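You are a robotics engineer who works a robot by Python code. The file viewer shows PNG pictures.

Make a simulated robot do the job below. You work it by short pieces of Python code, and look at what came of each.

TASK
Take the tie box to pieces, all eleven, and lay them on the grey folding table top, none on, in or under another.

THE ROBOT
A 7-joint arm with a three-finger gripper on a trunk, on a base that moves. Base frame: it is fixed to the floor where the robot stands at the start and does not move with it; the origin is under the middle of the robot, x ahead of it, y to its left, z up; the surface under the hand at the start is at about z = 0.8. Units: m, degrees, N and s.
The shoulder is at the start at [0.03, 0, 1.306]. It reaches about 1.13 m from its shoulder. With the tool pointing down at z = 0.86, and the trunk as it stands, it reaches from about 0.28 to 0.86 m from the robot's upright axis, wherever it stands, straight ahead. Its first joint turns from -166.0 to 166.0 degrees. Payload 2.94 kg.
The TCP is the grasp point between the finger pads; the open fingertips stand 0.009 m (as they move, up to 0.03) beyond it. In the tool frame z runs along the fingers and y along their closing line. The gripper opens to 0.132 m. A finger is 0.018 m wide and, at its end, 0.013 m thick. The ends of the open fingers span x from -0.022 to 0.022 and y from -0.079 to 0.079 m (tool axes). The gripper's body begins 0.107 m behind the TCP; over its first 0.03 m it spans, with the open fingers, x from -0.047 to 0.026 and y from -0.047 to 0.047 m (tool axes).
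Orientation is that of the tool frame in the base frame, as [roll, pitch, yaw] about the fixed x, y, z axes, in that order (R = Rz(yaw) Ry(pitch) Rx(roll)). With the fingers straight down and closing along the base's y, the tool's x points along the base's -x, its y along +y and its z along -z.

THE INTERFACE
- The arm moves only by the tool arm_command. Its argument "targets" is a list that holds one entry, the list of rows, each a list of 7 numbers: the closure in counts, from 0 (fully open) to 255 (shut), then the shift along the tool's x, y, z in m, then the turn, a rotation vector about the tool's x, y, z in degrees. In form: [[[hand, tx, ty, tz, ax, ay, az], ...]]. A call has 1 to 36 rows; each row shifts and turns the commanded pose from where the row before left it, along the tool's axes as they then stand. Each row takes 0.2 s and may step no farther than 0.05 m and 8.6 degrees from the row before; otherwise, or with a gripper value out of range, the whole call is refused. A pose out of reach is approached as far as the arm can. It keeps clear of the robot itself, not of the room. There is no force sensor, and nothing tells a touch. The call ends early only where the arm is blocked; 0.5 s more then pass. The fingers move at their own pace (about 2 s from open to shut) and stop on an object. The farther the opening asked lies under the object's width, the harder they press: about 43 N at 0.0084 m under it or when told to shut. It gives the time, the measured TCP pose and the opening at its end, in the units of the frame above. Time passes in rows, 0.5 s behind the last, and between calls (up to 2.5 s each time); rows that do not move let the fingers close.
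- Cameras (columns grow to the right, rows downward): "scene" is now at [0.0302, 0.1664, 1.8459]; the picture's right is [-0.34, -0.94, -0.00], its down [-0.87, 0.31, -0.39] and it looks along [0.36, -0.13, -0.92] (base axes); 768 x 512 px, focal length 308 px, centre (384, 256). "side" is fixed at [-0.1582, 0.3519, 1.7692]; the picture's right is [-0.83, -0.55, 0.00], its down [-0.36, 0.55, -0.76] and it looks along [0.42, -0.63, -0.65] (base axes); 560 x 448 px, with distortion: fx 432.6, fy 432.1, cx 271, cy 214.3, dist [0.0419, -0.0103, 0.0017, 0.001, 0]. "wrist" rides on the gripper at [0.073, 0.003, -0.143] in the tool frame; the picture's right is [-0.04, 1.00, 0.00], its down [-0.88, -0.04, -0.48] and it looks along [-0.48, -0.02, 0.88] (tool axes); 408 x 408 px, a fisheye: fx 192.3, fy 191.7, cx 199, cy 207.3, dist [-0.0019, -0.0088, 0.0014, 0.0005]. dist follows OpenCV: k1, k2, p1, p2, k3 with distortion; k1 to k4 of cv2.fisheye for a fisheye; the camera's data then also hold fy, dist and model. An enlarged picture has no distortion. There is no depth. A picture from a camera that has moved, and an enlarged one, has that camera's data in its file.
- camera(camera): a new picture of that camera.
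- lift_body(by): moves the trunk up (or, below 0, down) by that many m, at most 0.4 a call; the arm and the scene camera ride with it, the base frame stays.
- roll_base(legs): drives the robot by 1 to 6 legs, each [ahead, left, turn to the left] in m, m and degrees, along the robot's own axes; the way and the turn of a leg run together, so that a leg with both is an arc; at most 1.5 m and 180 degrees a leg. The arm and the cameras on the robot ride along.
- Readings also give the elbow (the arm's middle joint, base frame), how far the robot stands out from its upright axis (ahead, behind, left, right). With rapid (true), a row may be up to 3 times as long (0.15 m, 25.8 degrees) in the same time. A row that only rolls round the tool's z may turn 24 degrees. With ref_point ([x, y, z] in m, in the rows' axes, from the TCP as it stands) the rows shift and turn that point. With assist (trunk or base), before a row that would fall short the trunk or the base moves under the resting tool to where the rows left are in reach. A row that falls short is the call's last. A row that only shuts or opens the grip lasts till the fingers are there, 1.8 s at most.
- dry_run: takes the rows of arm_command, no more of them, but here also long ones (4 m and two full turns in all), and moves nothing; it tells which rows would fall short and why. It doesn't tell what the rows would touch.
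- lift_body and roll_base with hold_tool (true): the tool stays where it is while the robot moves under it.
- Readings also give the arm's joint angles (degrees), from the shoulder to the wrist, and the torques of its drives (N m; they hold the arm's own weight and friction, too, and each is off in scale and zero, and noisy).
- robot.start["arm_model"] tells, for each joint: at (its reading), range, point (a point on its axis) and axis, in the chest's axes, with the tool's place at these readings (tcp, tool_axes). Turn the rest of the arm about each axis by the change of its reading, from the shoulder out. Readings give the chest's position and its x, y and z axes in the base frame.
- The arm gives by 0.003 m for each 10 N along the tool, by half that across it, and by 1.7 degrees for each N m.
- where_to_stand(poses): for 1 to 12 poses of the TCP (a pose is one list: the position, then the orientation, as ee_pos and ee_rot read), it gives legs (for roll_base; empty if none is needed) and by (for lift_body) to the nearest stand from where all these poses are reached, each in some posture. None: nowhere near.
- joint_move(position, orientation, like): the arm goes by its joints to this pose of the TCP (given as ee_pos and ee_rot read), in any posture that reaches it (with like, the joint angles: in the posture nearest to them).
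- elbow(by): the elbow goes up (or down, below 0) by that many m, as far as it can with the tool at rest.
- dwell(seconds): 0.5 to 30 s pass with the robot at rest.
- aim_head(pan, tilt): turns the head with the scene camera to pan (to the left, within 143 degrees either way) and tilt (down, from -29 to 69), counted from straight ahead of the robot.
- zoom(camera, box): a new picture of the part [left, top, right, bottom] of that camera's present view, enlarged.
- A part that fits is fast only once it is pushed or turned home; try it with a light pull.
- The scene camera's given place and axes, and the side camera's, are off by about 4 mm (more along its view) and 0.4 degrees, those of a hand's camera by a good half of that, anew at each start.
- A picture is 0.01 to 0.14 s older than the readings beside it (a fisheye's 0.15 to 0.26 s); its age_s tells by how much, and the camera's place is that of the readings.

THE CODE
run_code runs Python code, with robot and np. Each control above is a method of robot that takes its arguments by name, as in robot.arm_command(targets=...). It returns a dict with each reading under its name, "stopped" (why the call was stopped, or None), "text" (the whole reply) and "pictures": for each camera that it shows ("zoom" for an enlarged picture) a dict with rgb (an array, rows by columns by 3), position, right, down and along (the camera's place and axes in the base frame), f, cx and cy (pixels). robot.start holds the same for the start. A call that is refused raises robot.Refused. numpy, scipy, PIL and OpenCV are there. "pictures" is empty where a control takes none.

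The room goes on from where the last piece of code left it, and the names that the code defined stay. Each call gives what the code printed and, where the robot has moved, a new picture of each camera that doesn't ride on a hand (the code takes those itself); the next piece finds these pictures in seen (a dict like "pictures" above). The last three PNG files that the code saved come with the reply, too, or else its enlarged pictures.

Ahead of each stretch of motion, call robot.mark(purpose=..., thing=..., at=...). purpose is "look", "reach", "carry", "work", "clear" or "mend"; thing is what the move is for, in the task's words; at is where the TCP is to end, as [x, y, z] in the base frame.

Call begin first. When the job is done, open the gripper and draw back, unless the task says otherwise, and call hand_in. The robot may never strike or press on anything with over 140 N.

Request:
begin()

```text
The code runs in /workdir/runs/start0.
clock: 0.0
ee_pos: [0.3367, -0.406, 1.0819]
ee_rot: [180.0, 0.0, -180.0]
grip_width: 0.1322
joint angles: [53.1, 6.3, 41.9, 93.8, 0.1, 37.9, -53.1]
joint torques: [-0.41, -27.64, -23.25, -9.58, 0.16, -0.05, -0.18]
elbow: [0.1617, -0.1767, 1.6458]
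trunk travel left (down, up): [-0.37, 0.17]
robot x, y, heading: [0.0005, 0.0031, 0.0]
stands out: [0.402, 0.27, 0.27, 0.495]
chest position: [0.0033, -0.0038, 1.3102]
chest axes: [[1.0, 0.0, -0.0028], [0.0, 1.0, 0.002], [0.0028, -0.002, 1.0]]
head pan, tilt: [-19.8, 67.1]
at 0 s; pictures: scene, side
```

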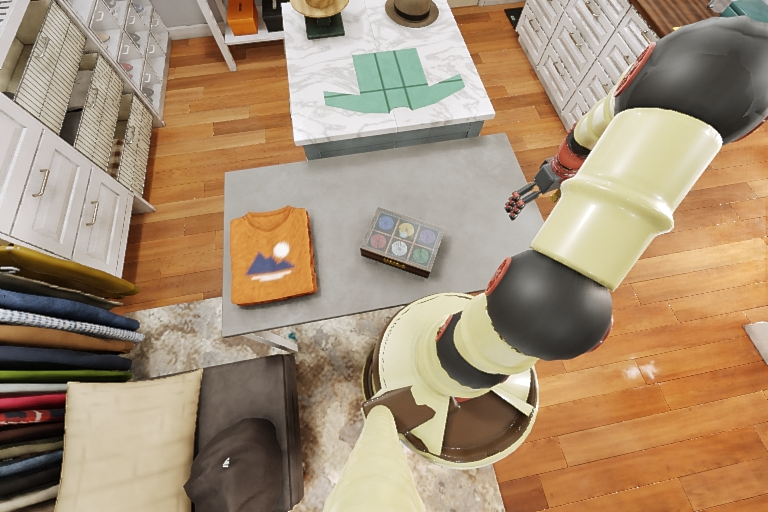

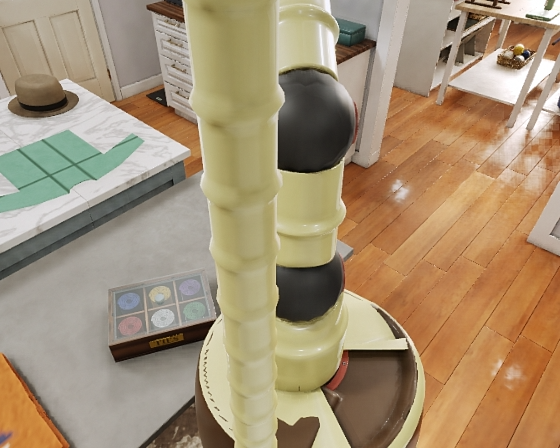

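```python
from PIL import Image
import json
print({k:v for k,v in robot.start.items() if k not in('pictures','text')})
z1=robot.zoom(camera='scene',box=[340,185,468,295])
z2=robot.zoom(camera='side',box=[95,255,235,375])
for z in (z1,z2):
    p=z['pictures']['zoom']; print({k:v for k,v in p.items() if k!='rgb'},p['rgb'].shape)
```

```text
{'stopped': None, 'clock': 0.0, 'ee_pos': [0.3367, -0.406, 1.0819], 'ee_rot': [180.0, 0.0, -180.0], 'grip_width': 0.1322, 'joint angles': [53.1, 6.3, 41.9, 93.8, 0.1, 37.9, -53.1], 'joint torques': [-0.41, -27.64, -23.25, -9.58, 0.16, -0.05, -0.18], 'elbow': [0.1617, -0.1767, 1.6458], 'trunk travel left (down, up)': [-0.37, 0.17], 'robot x, y, heading': [0.0005, 0.0031, 0.0], 'stands out': [0.402, 0.27, 0.27, 0.495], 'chest position': [0.0033, -0.0038, 1.3102], 'chest axes': [[1.0, 0.0, -0.0028], [0.0, 1.0, 0.002], [0.0028, -0.002, 1.0]], 'head pan, tilt': [-19.8, 67.1], 'arm_model': {'at': [53.07, 6.26, 41.91, 93.76, 0.06, 37.94, -53.13], 'range': [[-164.0, 164.0], [-84.0, 118.0], [-26.0, 95.0], [2.0, 147.0], [-164.0, 164.0], [-115.0, 115.0], [-172.0, 172.0]], 'point': [[0.0269, 0.0023, -0.1819], [0.0264, 0.0027, -0.0039], [0.0404, -0.0164, 0.2185], [0.1569, -0.1715, 0.3373], [0.2257, -0.2629, 0.2592], [0.3303, -0.4017, 0.0388], [0.3306, -0.4019, -0.0312]], 'axis': [[0.0028, -0.002, -1.0], [0.7994, 0.6008, 0.001], [0.7994, 0.6008, 0.001], [0.7994, 0.6008, 0.001], [0.3725, -0.4944, -0.7853], [0.7999, 0.6001, 0.0017], [0.0045, -0.0032, -1.0]], 'slides': [False, False, False, False, False, False, False], 'tcp': [0.3315, -0.4026, -0.2292], 'tool_axes': [[-1.0, -0.0001, -0.0045], [0.0, 1.0, -0.0032], [0.0045, -0.0032, -1.0]]}}
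{'position': array([0.0302, 0.1664, 1.8459]), 'right': array([-0.3385, -0.941 , -0.001 ]), 'down': array([-0.8677,  0.3125, -0.3865]), 'along': array([ 0.364 , -0.13  , -0.9223]), 'f': 1435.3, 'cx': 290.9, 'cy': 330.5, 'age_s': 0.043} (512, 768, 3)
{'position': array([-0.1582,  0.3519,  1.7692]), 'right': array([-0.835 , -0.5502,  0.    ]), 'down': array([-0.3598,  0.5461, -0.7565]), 'along': array([ 0.4163, -0.6317, -0.654 ]), 'f': 1615.3, 'cx': 673.3, 'cy': -150.8, 'age_s': 0.03} (445, 560, 3)
at 0 s; pictures: 002_zoom.png, 003_zoom.png
```

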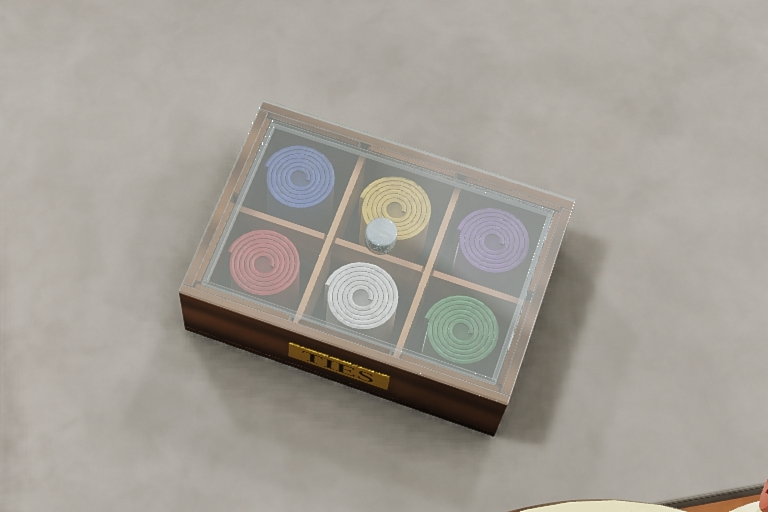

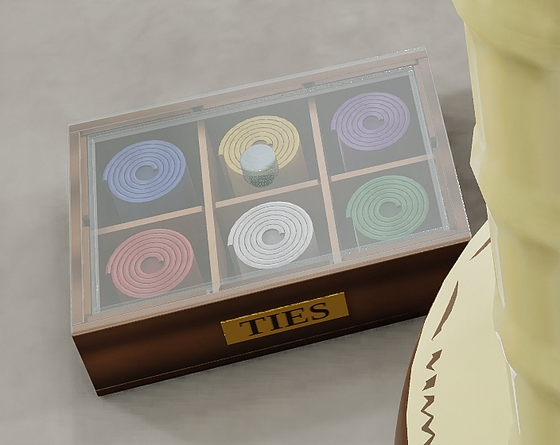

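```python
import cv2
Z1=z1['pictures']['zoom']; Z2=z2['pictures']['zoom']
def up(p,name,s=2,box=None):
    im=p['rgb'] if isinstance(p,dict) else p
    if box is not None: im=im[box[1]:box[3],box[0]:box[2]]
    Image.fromarray(cv2.resize(np.ascontiguousarray(im),None,fx=s,fy=s,interpolation=cv2.INTER_CUBIC)).save(name)
up(Z1,'a.png',3,[160,80,600,450])
z3=robot.zoom(camera='side',box=[100,262,193,336]); Z3=z3['pictures']['zoom']
up(Z2,'b.png',3,[50,30,490,410])
up(Z3,'c.png',2)
```

```text
at 0 s; pictures: a.png, b.png, c.png
```

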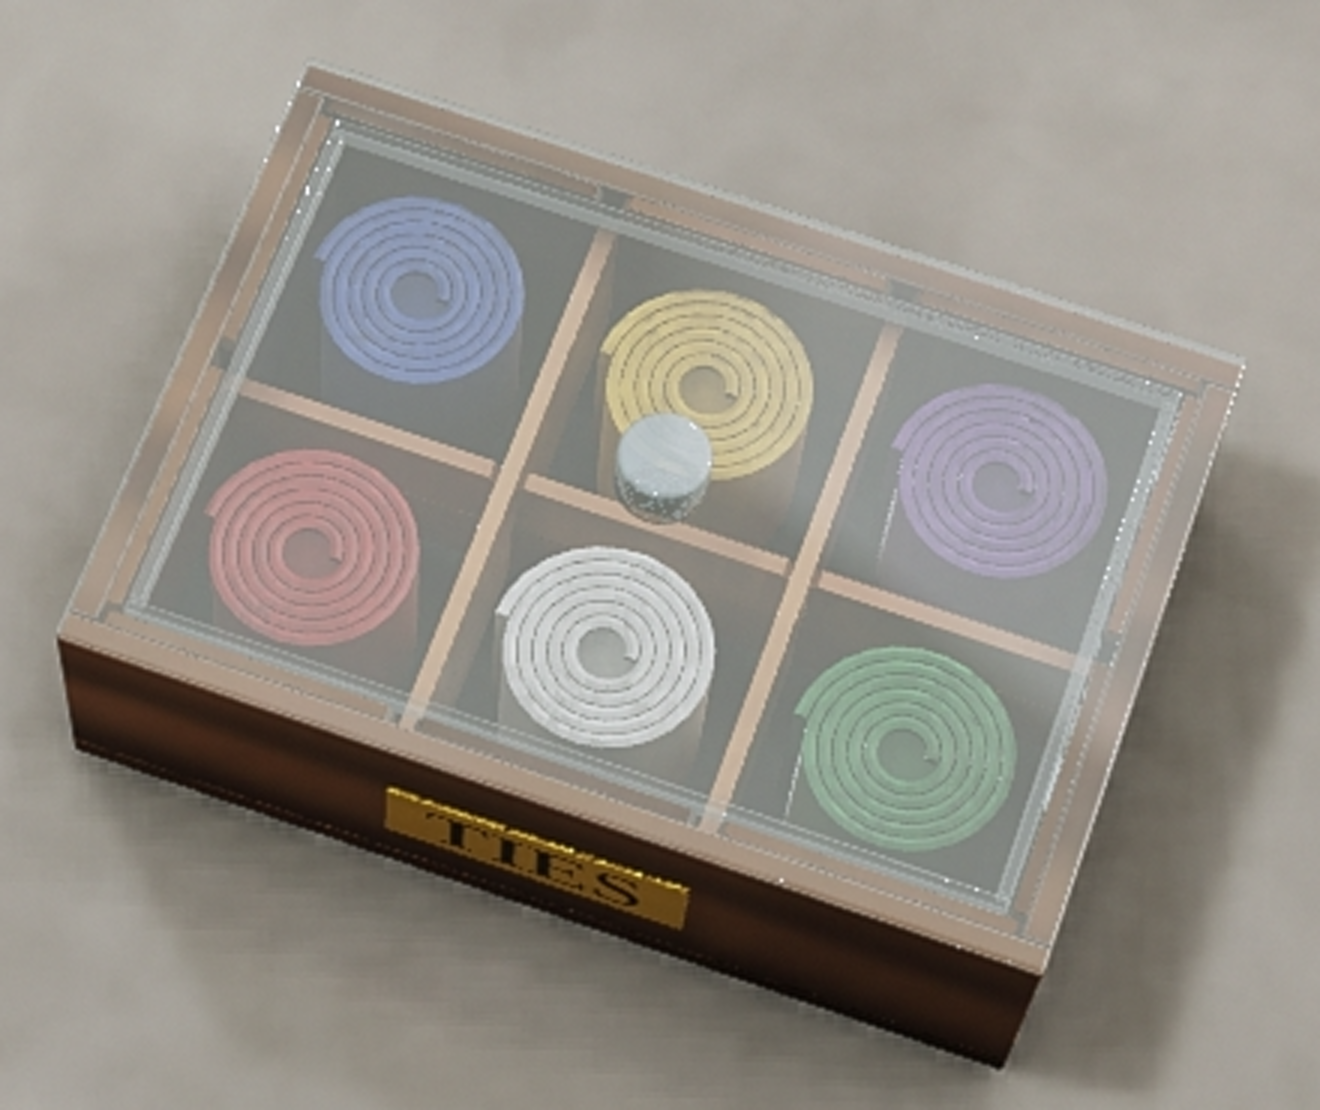

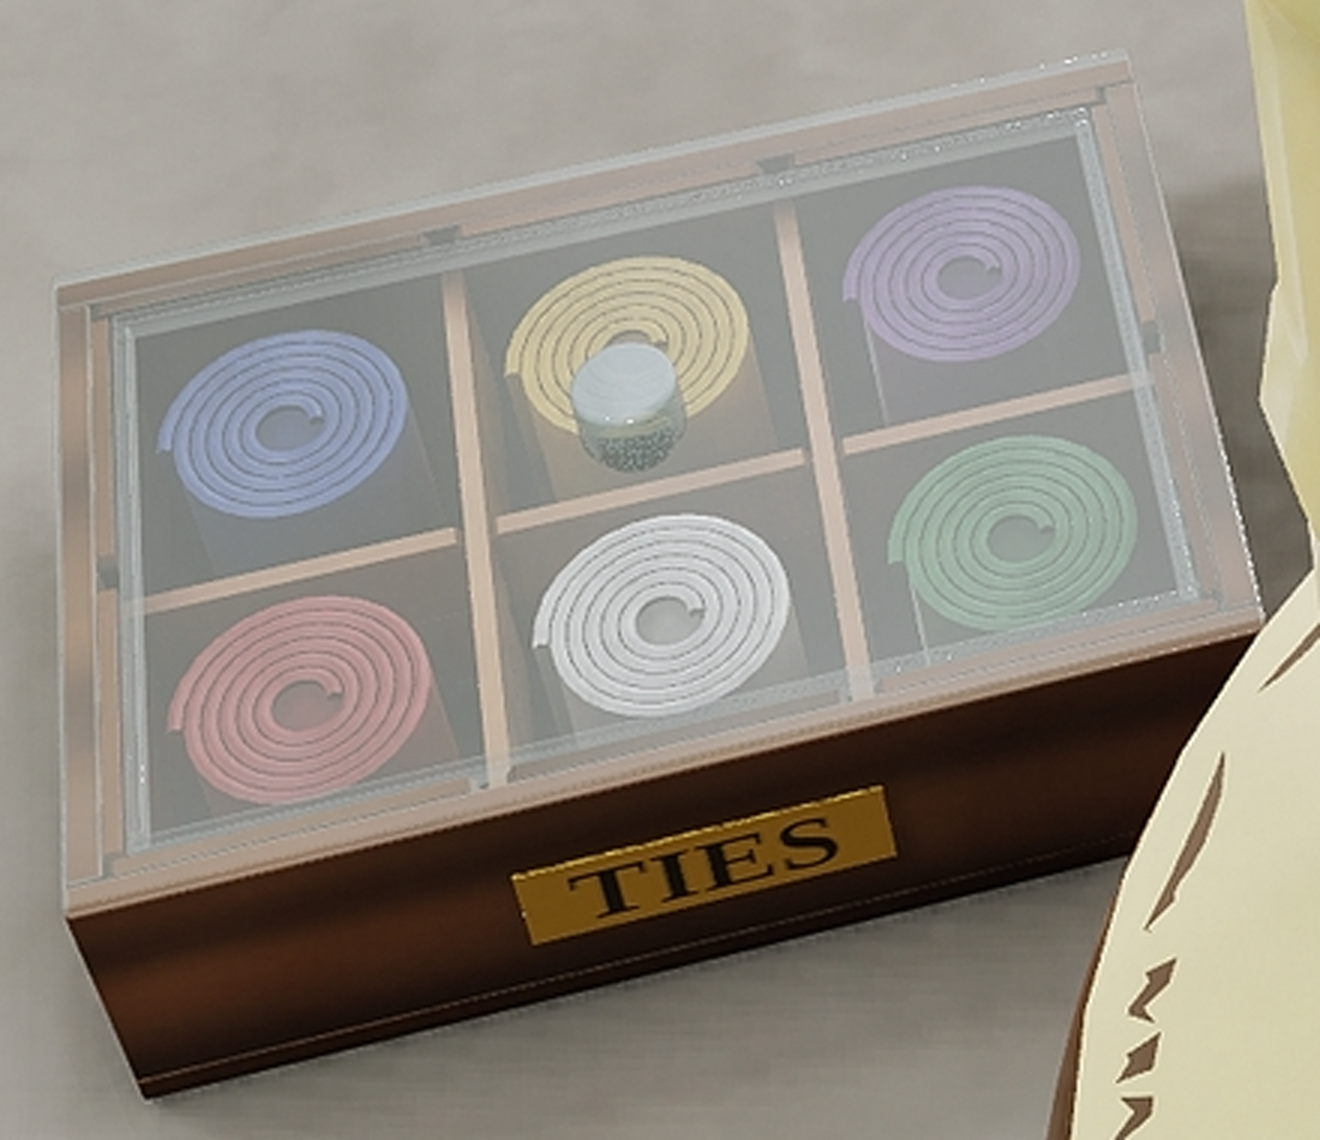

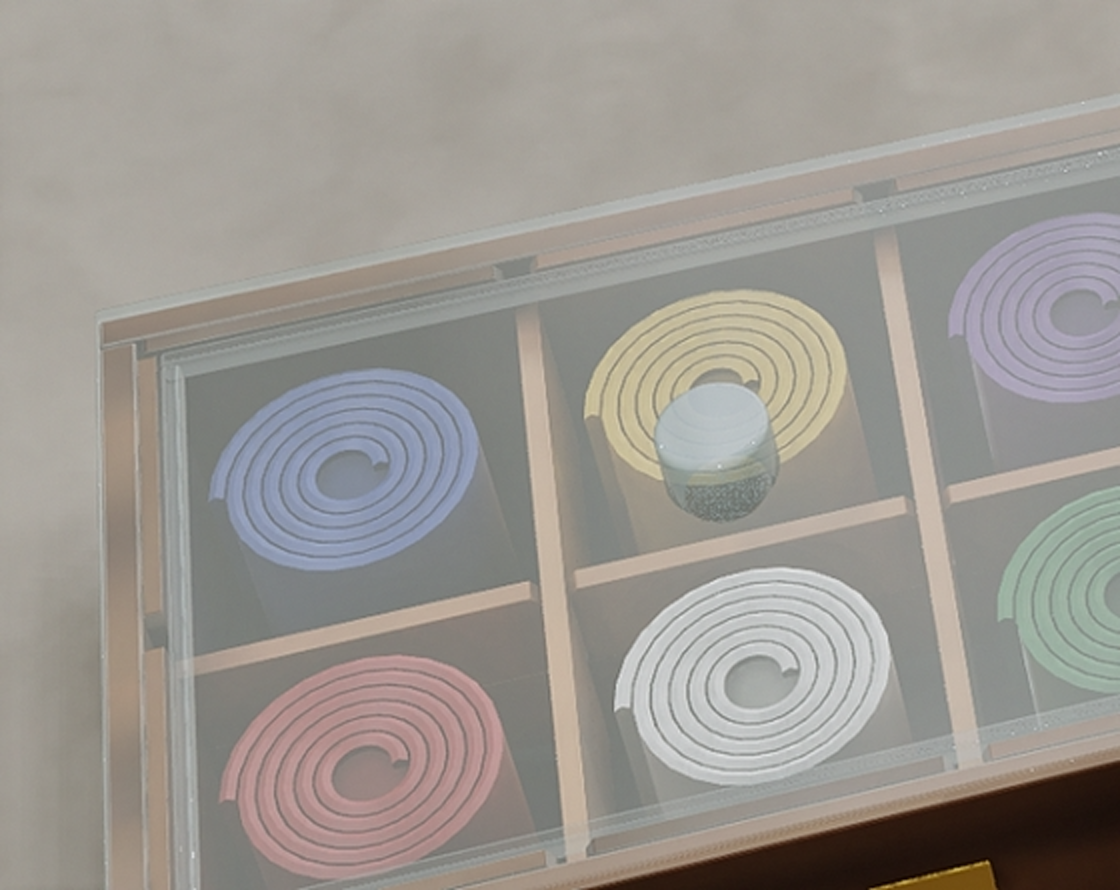

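```python
def ray(p,u,v):
    d=p['along']+p['right']*(u-p['cx'])/p['f']+p['down']*(v-p['cy'])/p['f']
    return np.array(p['position']),d/np.linalg.norm(d)
def tri(rs):
    A=np.zeros((3,3));b=np.zeros(3)
    for o,d in rs:
        M=np.eye(3)-np.outer(d,d);A+=M;b+=M@o
    x=np.linalg.solve(A,b)
    return x,[np.linalg.norm(np.cross(x-o,d)) for o,d in rs]
def onz(p,u,v,z):
    o,d=ray(p,u,v);return o+d*(z-o[2])/d[2]
def proj(p,X):
    q=np.array(X)-p['position'];z=q@p['along']
    return np.array([p['cx']+p['f']*(q@p['right'])/z,p['cy']+p['f']*(q@p['down'])/z])
A_=lambda u,v:(160+(u+.5)/3-.5,80+(v+.5)/3-.5)
B_=lambda u,v:(50+(u+.5)/3-.5,30+(v+.5)/3-.5)
pts={'lidFL':((308,62),(52,279)),'lidFR':((1247,358),(1126,48)),'lidNL':((58,630),(64,907)),'lidNR':((1045,963),(1264,615)),
'botNL':((77,748),(146,1101)),'knob':((664,457),(624,382)),
'blue':((416,293),(286,429)),'yellow':((704,388),(628,352)),'purple':((997,483),(966,277)),'red':((308,550),(304,704)),'white':((603,650),(664,620)),'green':((903,753),(1015,539)),
'x1':((510,475),(476,531)),'x2':((802,573),(823,452))}
np.set_printoptions(precision=4,suppress=True)
P={}
for k,(a,b) in pts.items():
    x,e=tri([ray(Z1,*A_(*a)),ray(Z2,*B_(*b))]);P[k]=x;print(k,x,np.round(e,4))
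S=robot.start['pictures']['scene']
for z in (0.8,0.78):
  for uv in [(224,172),(505,133),(222,337),(400,305),(545,225),(231,220),(306,207),(318,290),(232,305)]:
    print(z,uv,onz(S,*uv,z))
up(S,'a.png',3,[200,110,580,360])
```

```text
lidFL [ 0.5841 -0.0129  0.9056] [0.0043 0.0043]
lidFR [ 0.4275 -0.2039  0.9019] [0.0045 0.0045]
lidNL [0.4568 0.0953 0.9018] [0.0046 0.0046]
lidNR [ 0.2983 -0.0951  0.9002] [0.0048 0.0048]
botNL [0.4571 0.0957 0.828 ] [0.0046 0.0046]
knob [ 0.4397 -0.0529  0.9262] [0.0047 0.0047]
blue [ 0.521  -0.0196  0.8882] [0.0047 0.0047]
yellow [ 0.4712 -0.0778  0.8889] [0.0044 0.0044]
purple [ 0.4219 -0.137   0.8883] [0.005 0.005]
red [0.4623 0.0296 0.8884] [0.0049 0.0049]
white [ 0.413  -0.0289  0.8879] [0.0046 0.0046]
green [ 0.3632 -0.0872  0.888 ] [0.0045 0.0045]
x1 [ 0.4667 -0.0247  0.8849] [0.0045 0.0045]
x2 [ 0.4169 -0.083   0.8852] [0.0046 0.0046]
0.8 (224, 172) [1.0242 0.5162 0.8   ]
0.8 (505, 133) [ 0.8158 -0.6826  0.8   ]
0.8 (222, 337) [0.3511 0.6226 0.8   ]
0.8 (400, 305) [0.2519 0.0291 0.8   ]
0.8 (545, 225) [ 0.355  -0.6058  0.8   ]
0.8 (231, 220) [0.7856 0.5247 0.8   ]
0.8 (306, 207) [0.7441 0.2373 0.8   ]
0.8 (318, 290) [0.3997 0.2811 0.8   ]
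0.8 (232, 305) [0.4482 0.5743 0.8   ]
0.78 (224, 172) [1.0432 0.5229 0.78  ]
0.78 (505, 133) [ 0.8308 -0.6988  0.78  ]
0.78 (222, 337) [0.3572 0.6314 0.78  ]
0.78 (400, 305) [0.2562 0.0264 0.78  ]
0.78 (545, 225) [ 0.3612 -0.6206  0.78  ]
0.78 (231, 220) [0.8001 0.5316 0.78  ]
0.78 (306, 207) [0.7578 0.2387 0.78  ]
0.78 (318, 290) [0.4067 0.2833 0.78  ]
0.78 (232, 305) [0.4562 0.5821 0.78  ]
at 0 s; pictures: a.png
```

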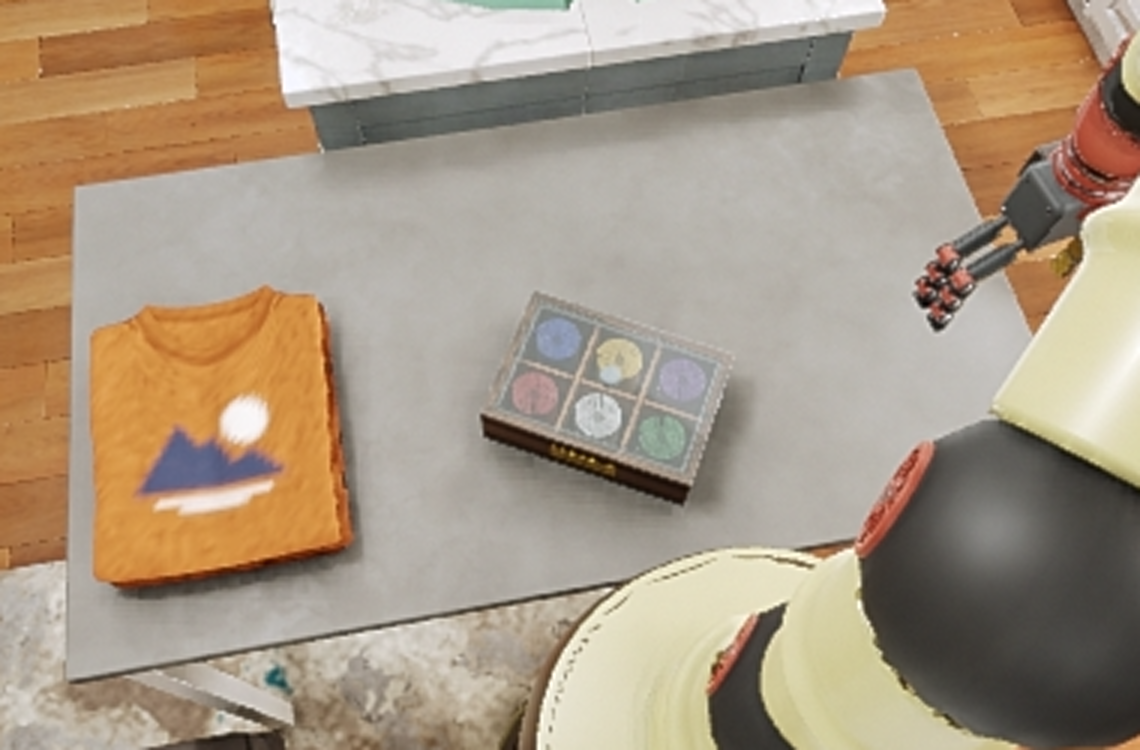

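```python
w=robot.camera(camera='wrist'); W0=w['pictures']['wrist']
print({k:v for k,v in W0.items() if k!='rgb'})
up(W0,'a.png',2.5)
z=robot.zoom(camera='scene',box=[480,140,608,226]); up(z['pictures']['zoom'],'b.png',1.5)
print(w['text'])
```

```text
{'position': array([ 0.2653, -0.4033,  1.2234]), 'right': array([0.0436, 0.9991, 0.0019]), 'down': array([ 0.8789, -0.0393,  0.4755]), 'along': array([ 0.475 , -0.019 , -0.8797]), 'f': 192.3, 'cx': 199.0, 'cy': 207.3, 'fy': 191.7, 'dist': array([-0.0019, -0.0088,  0.0014,  0.0005]), 'model': 'fisheye', 'age_s': 0.197}
taken
at 0 s; pictures: a.png, b.png
```

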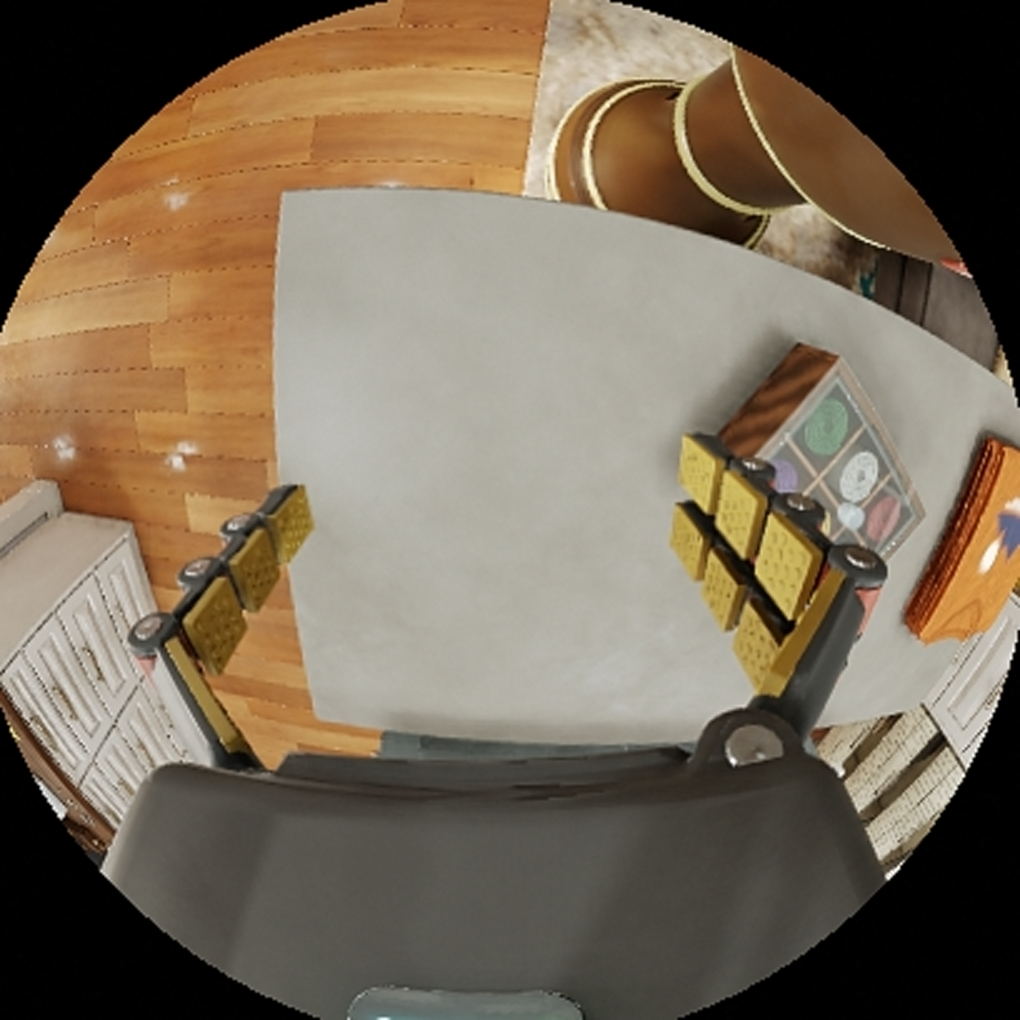

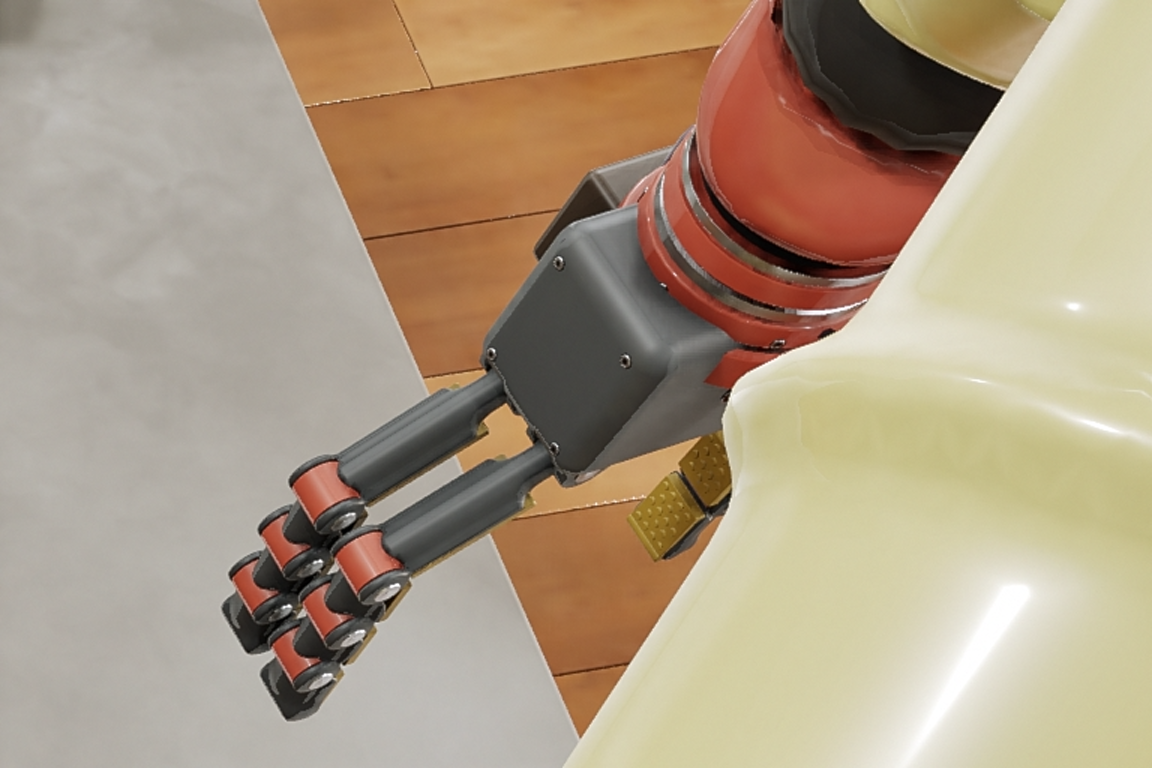

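```python
z=robot.zoom(camera='wrist',box=[275,125,385,235]); Z4=z['pictures']['zoom']
print({k:v for k,v in Z4.items() if k!='rgb'},Z4['rgb'].shape)
up(Z4,'a.png',3)
```

```text
{'position': array([ 0.2653, -0.4033,  1.2234]), 'right': array([0.0436, 0.9991, 0.0019]), 'down': array([ 0.8789, -0.0393,  0.4755]), 'along': array([ 0.475 , -0.019 , -0.8797]), 'f': 326.8, 'cx': -137.5, 'cy': 288.4, 'age_s': 0.197} (408, 408, 3)
at 0 s; pictures: a.png
```

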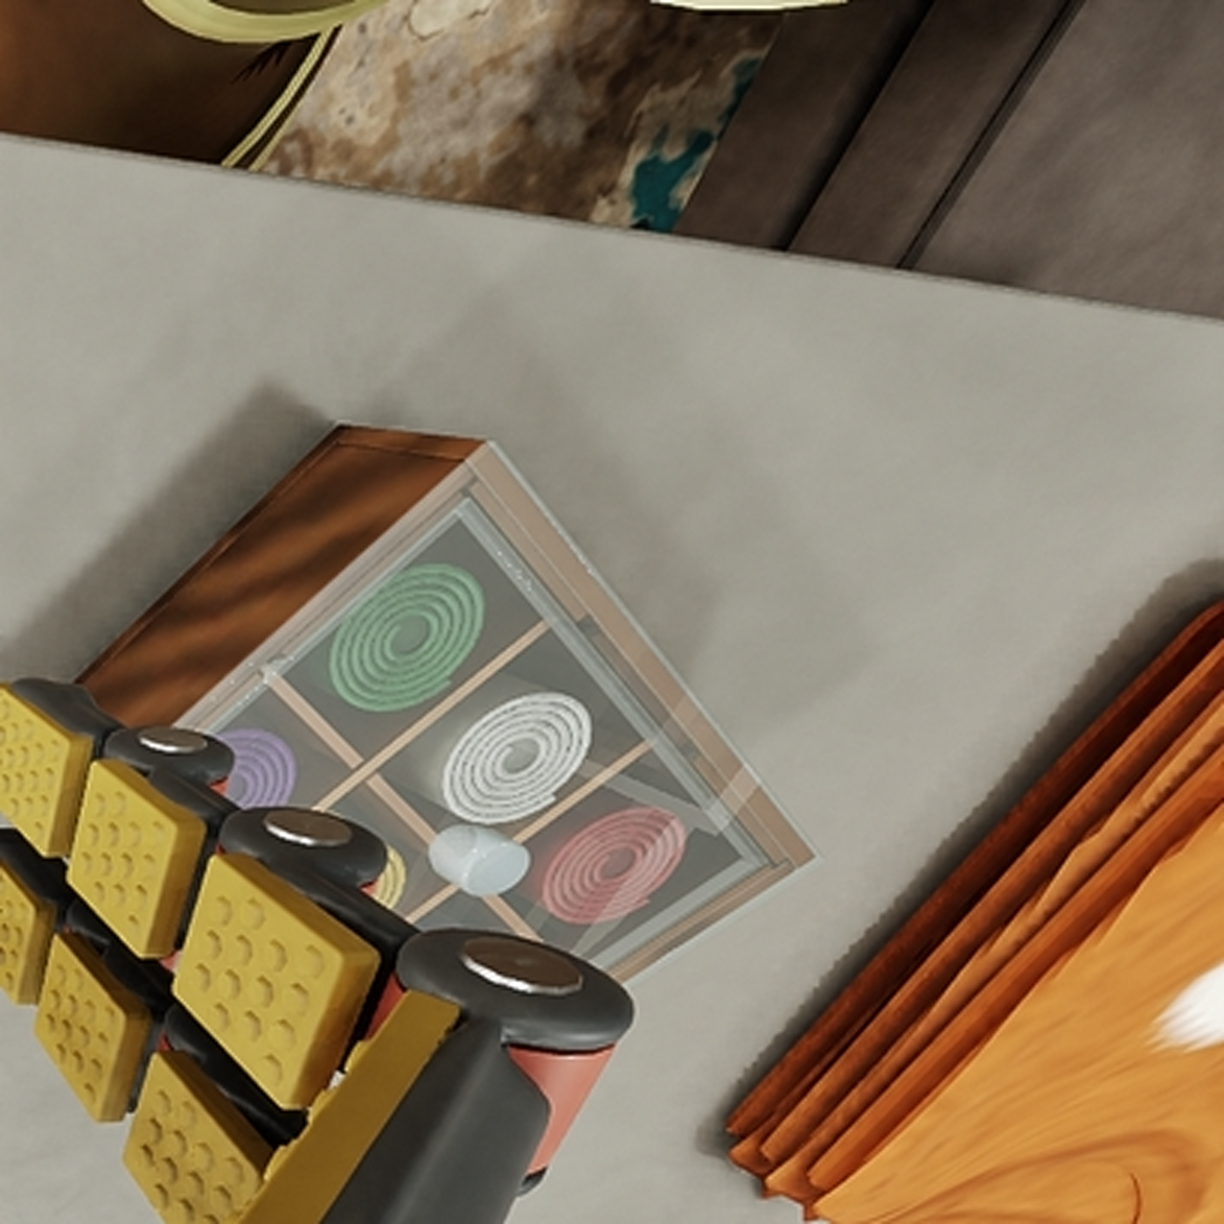

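```python
C_=lambda u,v:((u+.5)/3-.5,(v+.5)/3-.5)
wp={'lidNR':(491,441),'lidNL':(822,857),'green':(405,637),'white':(516,758),'red':(613,866),'knob':(494,868),'x2':(364,773)}
for k,c in wp.items():
    a,b=pts[k]
    r1,r2,r3=ray(Z1,*A_(*a)),ray(Z2,*B_(*b)),ray(Z4,*C_(*c))
    print(k,*tri([r1,r2,r3]),'| sc+w',*tri([r1,r3]),'| side+w',*tri([r2,r3]))
print('botNR',tri([ray(Z1,*A_(1003,1067)),ray(Z4,*C_(337,425))]))
def fray(p,u,v):
    x=cv2.fisheye.undistortPoints(np.array([[[u,v]]],float),np.array([[p['f'],0,p['cx']],[0,p['fy'],p['cy']],[0,0,1]]),np.array(p['dist'],float))[0,0]
    d=p['along']+p['right']*x[0]+p['down']*x[1]
    return np.array(p['position']),d/np.linalg.norm(d)
print('table FR',tri([fray(W0,315/2.5,718/2.5),ray(S,505.5,133)]))
o,d=fray(W0,282/2.5,192/2.5);print(o+d*(0.8-o[2])/d[2])
```

```text
lidNR [ 0.3086 -0.1057  0.8737] [np.float64(0.00651888304242742), np.float64(0.005869638022864545), np.float64(0.0012176537720955075)] | sc+w [ 0.3104 -0.1011  0.8668] [np.float64(0.0010252327043178582), np.float64(0.0010252327043177639)] | side+w [ 0.3075 -0.1104  0.877 ] [np.float64(0.0006042948163347495), np.float64(0.0006042948163348218)]
lidNL [0.4726 0.09   0.8737] [np.float64(0.006481766225916549), np.float64(0.005852841568796896), np.float64(0.0012663218454378707)] | sc+w [0.4757 0.0961 0.8678] [np.float64(4.0340686367430255e-05), np.float64(4.03406863676081e-05)] | side+w [0.4709 0.0847 0.876 ] [np.float64(0.00013572512605337814), np.float64(0.00013572512605338204)]
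green [ 0.3773 -0.0986  0.8584] [np.float64(0.006545603524438924), np.float64(0.0059448656489312305), np.float64(0.001425613577321583)] | sc+w [ 0.38   -0.0938  0.8509] [np.float64(0.0004432939147566312), np.float64(0.00044329391475680187)] | side+w [ 0.3761 -0.1033  0.8619] [np.float64(0.0009077212377812176), np.float64(0.0009077212377810225)]
white [ 0.4282 -0.0381  0.8594] [np.float64(0.006506383248108607), np.float64(0.005915671806067589), np.float64(0.0015071514985123054)] | sc+w [ 0.4315 -0.0329  0.8528] [np.float64(0.0007641489233631149), np.float64(0.0007641489233630038)] | side+w [ 0.4269 -0.043   0.8626] [np.float64(0.0009433997661048994), np.float64(0.0009433997661047176)]
red [0.4793 0.0222 0.8599] [np.float64(0.0067882744481689485), np.float64(0.006176272393721823), np.float64(0.0017992513517664204)] | sc+w [0.4831 0.028  0.8537] [np.float64(0.0011681769726687476), np.float64(0.001168176972668842)] | side+w [0.4776 0.0169 0.8628] [np.float64(0.0012074208689885227), np.float64(0.001207420868988527)]
knob [ 0.4576 -0.0641  0.8955] [np.float64(0.0069265130240764704), np.float64(0.006182949977838398), np.float64(0.0015740738030976407)] | sc+w [ 0.4613 -0.0588  0.8887] [np.float64(0.0011157508584944604), np.float64(0.0011157508584946334)] | side+w [ 0.456  -0.0692  0.8988] [np.float64(0.0005387694978978597), np.float64(0.0005387694978980518)]
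x2 [ 0.4329 -0.0941  0.856 ] [np.float64(0.006633268771570783), np.float64(0.0060042355633748235), np.float64(0.0020123318300105985)] | sc+w [ 0.4366 -0.0893  0.8489] [np.float64(0.0013458154286838937), np.float64(0.0013458154286838848)] | side+w [ 0.4315 -0.0988  0.8597] [np.float64(0.001423870549635632), np.float64(0.001423870549635438)]
botNR (array([ 0.3105, -0.1007,  0.7896]), [np.float64(0.0004619566879013513), np.float64(0.0004619566879012661)])
table FR (array([ 0.8226, -0.6966,  0.7957]), [np.float64(0.006676219092098159), np.float64(0.006676219092098229)])
[ 0.1564 -0.5886  0.8   ]
at 0 s; pictures: none, as the robot has not moved
```

```python
from scipy.spatial.transform import Rotation as Rot, Slerp
R0=np.diag([-1.,1,-1])
def RY(psi): return Rot.from_euler('z',psi,degrees=True).as_matrix()@R0
state={'r':robot.start,'g':0}
def pose():
    r=state['r'];return np.array(r['ee_pos']),Rot.from_euler('xyz',r['ee_rot'],degrees=True).as_matrix()
def plan(wps,vmax=0.045,wmax=7.5,blend=0.03,acc=0.018,start=None,vend=0.006):
    """wps: list of (pos,R,grip[,vmax]); returns list of (pos,R,grip) per row, corners rounded"""
    p0,Rm=start if start else pose()
    Ps=[p0];Rs=[Rm];Gs=[state['g']];Vs=[]
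    for w in wps:
        Ps.append(np.array(w[0],float));Rs.append(Rs[-1] if w[1] is None else w[1]);Gs.append(Gs[-1] if w[2] is None else w[2]);Vs.append(w[3] if len(w)>3 else vmax)
    L=[max(np.linalg.norm(Ps[i+1]-Ps[i]),np.degrees(Rot.from_matrix(Rs[i].T@Rs[i+1]).magnitude())*vmax/wmax,1e-4) for i in range(len(Ps)-1)]
    s=np.r_[0,np.cumsum(L)];sl=Slerp(s,Rot.from_matrix(np.array(Rs)));Pa=np.array(Ps)
    lin=lambda t:np.array([np.interp(t,s,Pa[:,k]) for k in range(3)])
    def at(t):
        for i in range(1,len(s)-1):
            b=min(blend,L[i-1]/2,L[i]/2)
            if abs(t-s[i])<b:
                a=(t-s[i]+b)/(2*b)
                return (1-a)**2*lin(s[i]-b)+2*a*(1-a)*Pa[i]+a*a*lin(s[i]+b)
        return lin(t)
    N=2000;ss=np.linspace(0,s[-1],N+1);ds=ss[1]
    v=np.array([Vs[min(np.searchsorted(s,t,side='right')-1,len(Vs)-1)] for t in ss],float);v[0]=min(v[0],vend);v[-1]=min(v[-1],vend)
    for i in range(1,N+1):v[i]=min(v[i],np.sqrt(v[i-1]**2+2*acc*ds))
    for i in range(N-1,-1,-1):v[i]=min(v[i],np.sqrt(v[i+1]**2+2*acc*ds))
    T=np.r_[0,np.cumsum(ds/((v[1:]+v[:-1])/2))];n=max(1,int(np.ceil(T[-1])))
    out=[]
    for k in range(1,n+1):
        t=min(np.interp(T[-1]*k/n,T,ss),s[-1])
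        i=min(np.searchsorted(s,t-1e-9,side='right')-1,len(L)-1)
        out.append((at(t),sl(t).as_matrix(),Gs[i+1]))
    return out
def torows(seq,start=None):
    p,Rm=start if start else pose();rows=[]
    for q,Rq,g in seq:
        rows.append([float(g)]+[float(x) for x in Rm.T@(q-p)]+[float(x) for x in Rot.from_matrix(Rm.T@Rq).as_rotvec(degrees=True)]);p,Rm=q,Rq
    return rows
def show(r):
    print('t',r['clock'],'pos',r['ee_pos'],'rot',r['ee_rot'],'w',r['grip_width'],'stop',r['stopped'],'q',r['joint angles'],'tau',r['joint torques'])
def send(rows):
    for i in range(0,len(rows),36):
        r=robot.arm_command(targets=[rows[i:i+36]]);state['r']=r;state['g']=rows[i:i+36][-1][0]
        if r['stopped']:break
    show(r);return r
def go(wps,**k):
    rows=torows(plan(wps,**k));print(len(rows),'rows');return send(rows)
def dry(wps,**k):
    rows=torows(plan(wps,**k));print(len(rows),'rows',robot.dry_run(targets=[rows[:36]])['text'])
def grip(g): return send([[g,0,0,0,0,0,0]])
wps=[([0.44,-0.11,0.985],RY(-36),140),([0.458,-0.064,0.955],RY(-40),140)]
dry(wps)
robot.mark(purpose='reach',thing='tie box lid',at=[0.458,-0.064,0.955])
r=go(wps)
print(r['text'])
W1=robot.camera(camera='wrist')['pictures']['wrist'];up(W1,'a.png',2.5)
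Z5=robot.zoom(camera='wrist',box=[90,90,310,310])['pictures']['zoom'];up(Z5,'b.png',3)
```

```text
11 rows every row is in reach
11 rows
t 3.4 pos [0.4587, -0.0648, 0.9533] rot [179.9, -0.2, 140.0] w 0.0597 stop None q [8.8, 9.6, 52.2, 99.0, 0.7, 18.9, 30.5] tau [-0.22, -26.24, -20.03, -6.74, 0.27, -0.38, -0.15]
clock: 3.4
ee_pos: [0.4587, -0.0648, 0.9533]
ee_rot: [179.9, -0.2, 140.0]
grip_width: 0.0597
joint angles: [8.8, 9.6, 52.2, 99.0, 0.7, 18.9, 30.5]
joint torques: [-0.22, -26.24, -20.03, -6.74, 0.27, -0.38, -0.15]
elbow: [0.284, -0.0404, 1.5972]
joints allow a turn about the tool's z of: [140.0, -200.0]
trunk travel left (down, up): [-0.37, 0.17]
robot x, y, heading: [0.0005, 0.0031, 0.0]
stands out: [0.514, 0.27, 0.275, 0.27]
chest position: [0.0055, 0.0014, 1.3099]
chest axes: [[1.0, 0.0, -0.004], [0.0, 1.0, -0.0004], [0.004, 0.0004, 1.0]]
head pan, tilt: [-19.8, 67.1]
at 3 s; pictures: scene, side, a.png, b.png
```

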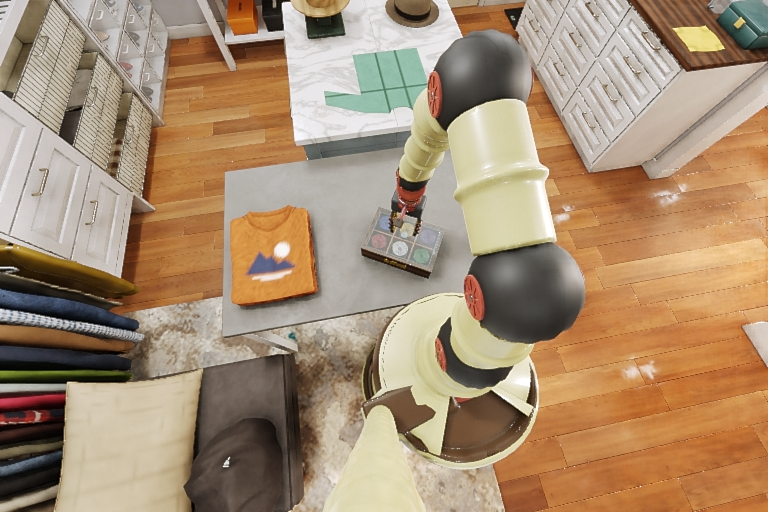

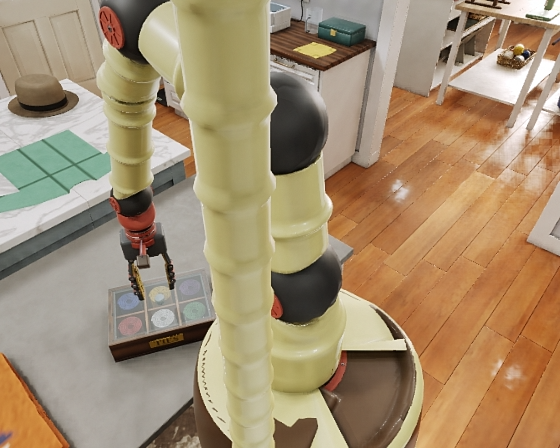

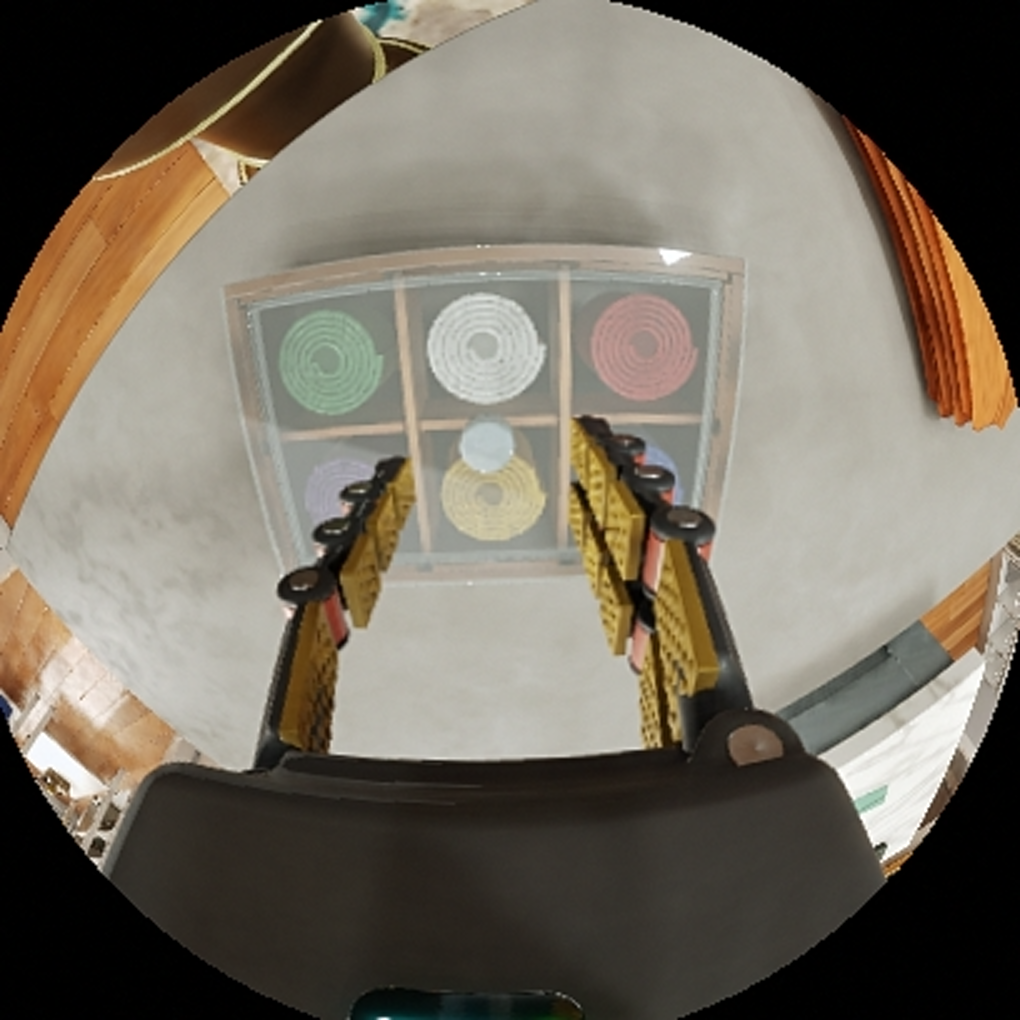

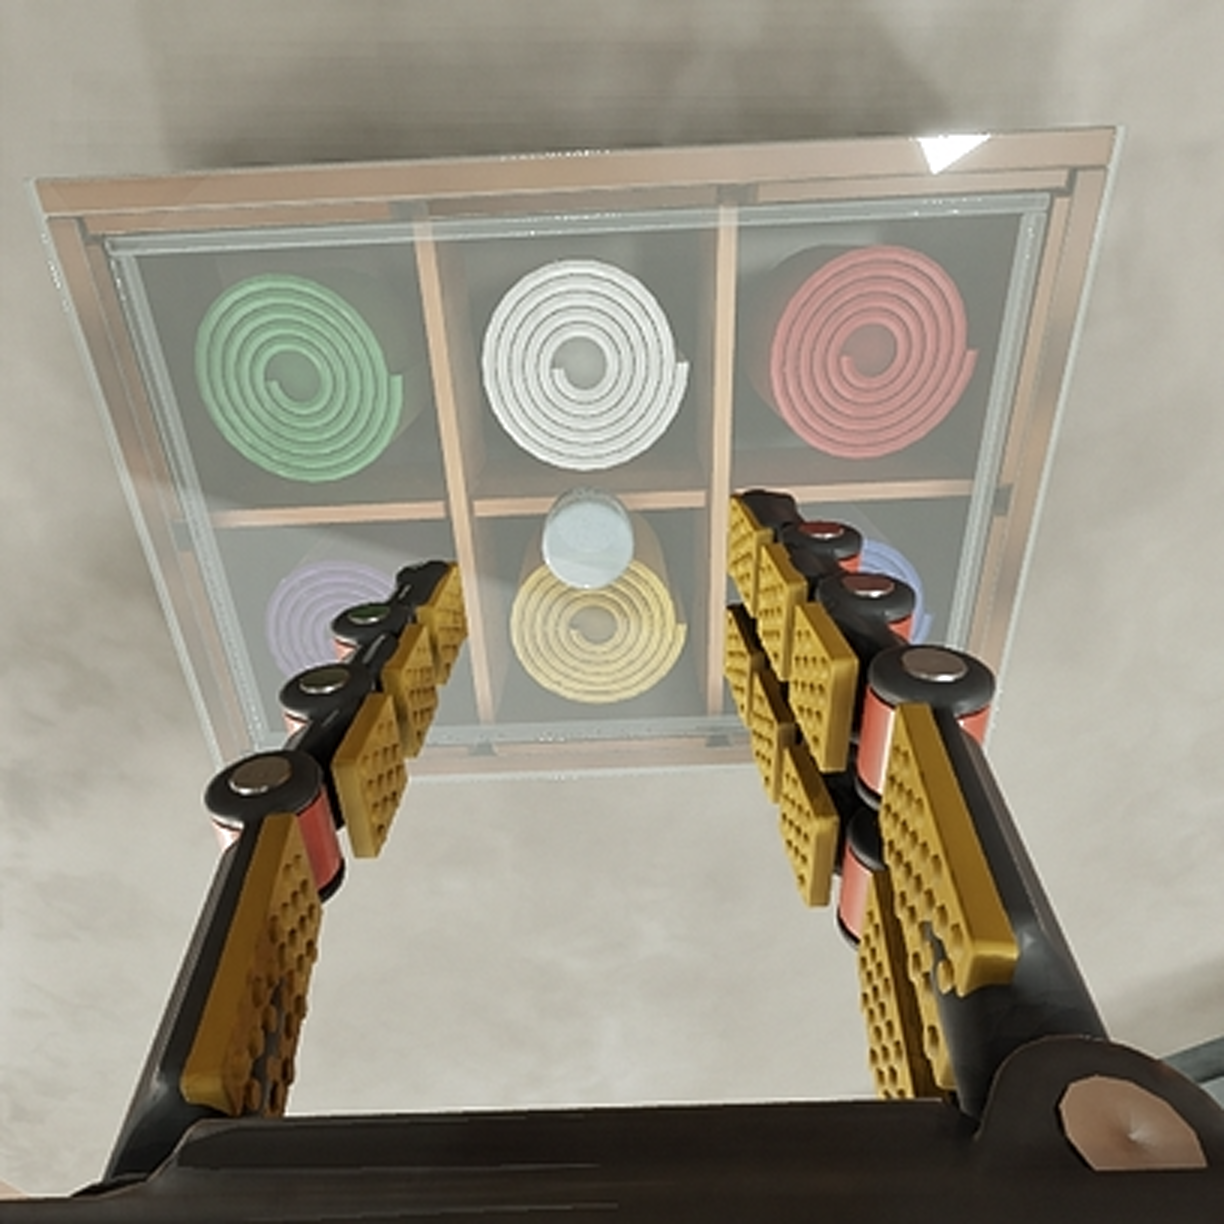

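```python
w5={'lidNR':(25,179),'lidNL':(1126,126),'green':(295,376),'white':(582,363),'red':(868,351),'knob':(588,545),'x2':(459,509),'yellow':(594,627)}
for k,c in w5.items():
    r5=ray(Z5,*C_(*c))
    if k in wp: print(k,'w+w',*tri([r5,ray(Z4,*C_(*wp[k]))]))
    a,b=pts[k]; print('   all',tri([r5,ray(Z1,*A_(*a)),ray(Z2,*B_(*b))]+([ray(Z4,*C_(*wp[k]))] if k in wp else []))[0])
p,Rm=pose()
def toolray(pic,u,v,p,Rm):
    o,d=ray(pic,u,v);return Rm.T@(o-p),Rm.T@d
for nm,uv,x in [('thumb tip +x',(459,563),0.009),('f1 tip +x',(730,497),0.022),('f2 tip +x',(727,608),-0.004)]:
    o,d=toolray(Z5,*C_(*uv),p,Rm);print(nm,o+d*(x-o[0])/d[0])
Z6=robot.zoom(camera='wrist',box=[135,150,275,290])['pictures']['zoom'];up(Z6,'a.png',3)
Z7=robot.zoom(camera='side',box=[100,235,200,315])['pictures']['zoom'];up(Z7,'b.png',2)
Z8=robot.zoom(camera='scene',box=[340,185,468,270])['pictures']['zoom'];up(Z8,'c.png',3,[220,0,560,340])
```

```text
lidNR w+w [ 0.307  -0.108   0.8756] [np.float64(0.001510801846376399), np.float64(0.001510801846376361)]
   all [ 0.3076 -0.106   0.8757]
lidNL w+w [0.473  0.0912 0.8714] [np.float64(0.0005410487042833698), np.float64(0.0005410487042834005)]
   all [0.4723 0.0901 0.8738]
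green w+w [ 0.3754 -0.1021  0.8617] [np.float64(0.0018090936519648557), np.float64(0.0018090936519649435)]
   all [ 0.3758 -0.0994  0.8607]
white w+w [ 0.4269 -0.0407  0.8612] [np.float64(0.0016678697316888076), np.float64(0.0016678697316889275)]
   all [ 0.4272 -0.0387  0.8604]
red w+w [0.4782 0.0199 0.861 ] [np.float64(0.0018155667298663174), np.float64(0.0018155667298662905)]
   all [0.4785 0.0217 0.86  ]
knob w+w [ 0.4572 -0.0663  0.8963] [np.float64(0.0007820592094816141), np.float64(0.0007820592094816224)]
   all [ 0.4571 -0.0647  0.8961]
x2 w+w [ 0.432  -0.0973  0.859 ] [np.float64(0.001321628229438723), np.float64(0.0013216282294386836)]
   all [ 0.432  -0.0949  0.8574]
   all [ 0.4792 -0.0839  0.8773]
thumb tip +x [ 0.009  -0.0306  0.0257]
f1 tip +x [0.022  0.0295 0.0242]
f2 tip +x [-0.004   0.0297  0.0242]
at 3 s; pictures: a.png, b.png, c.png
```

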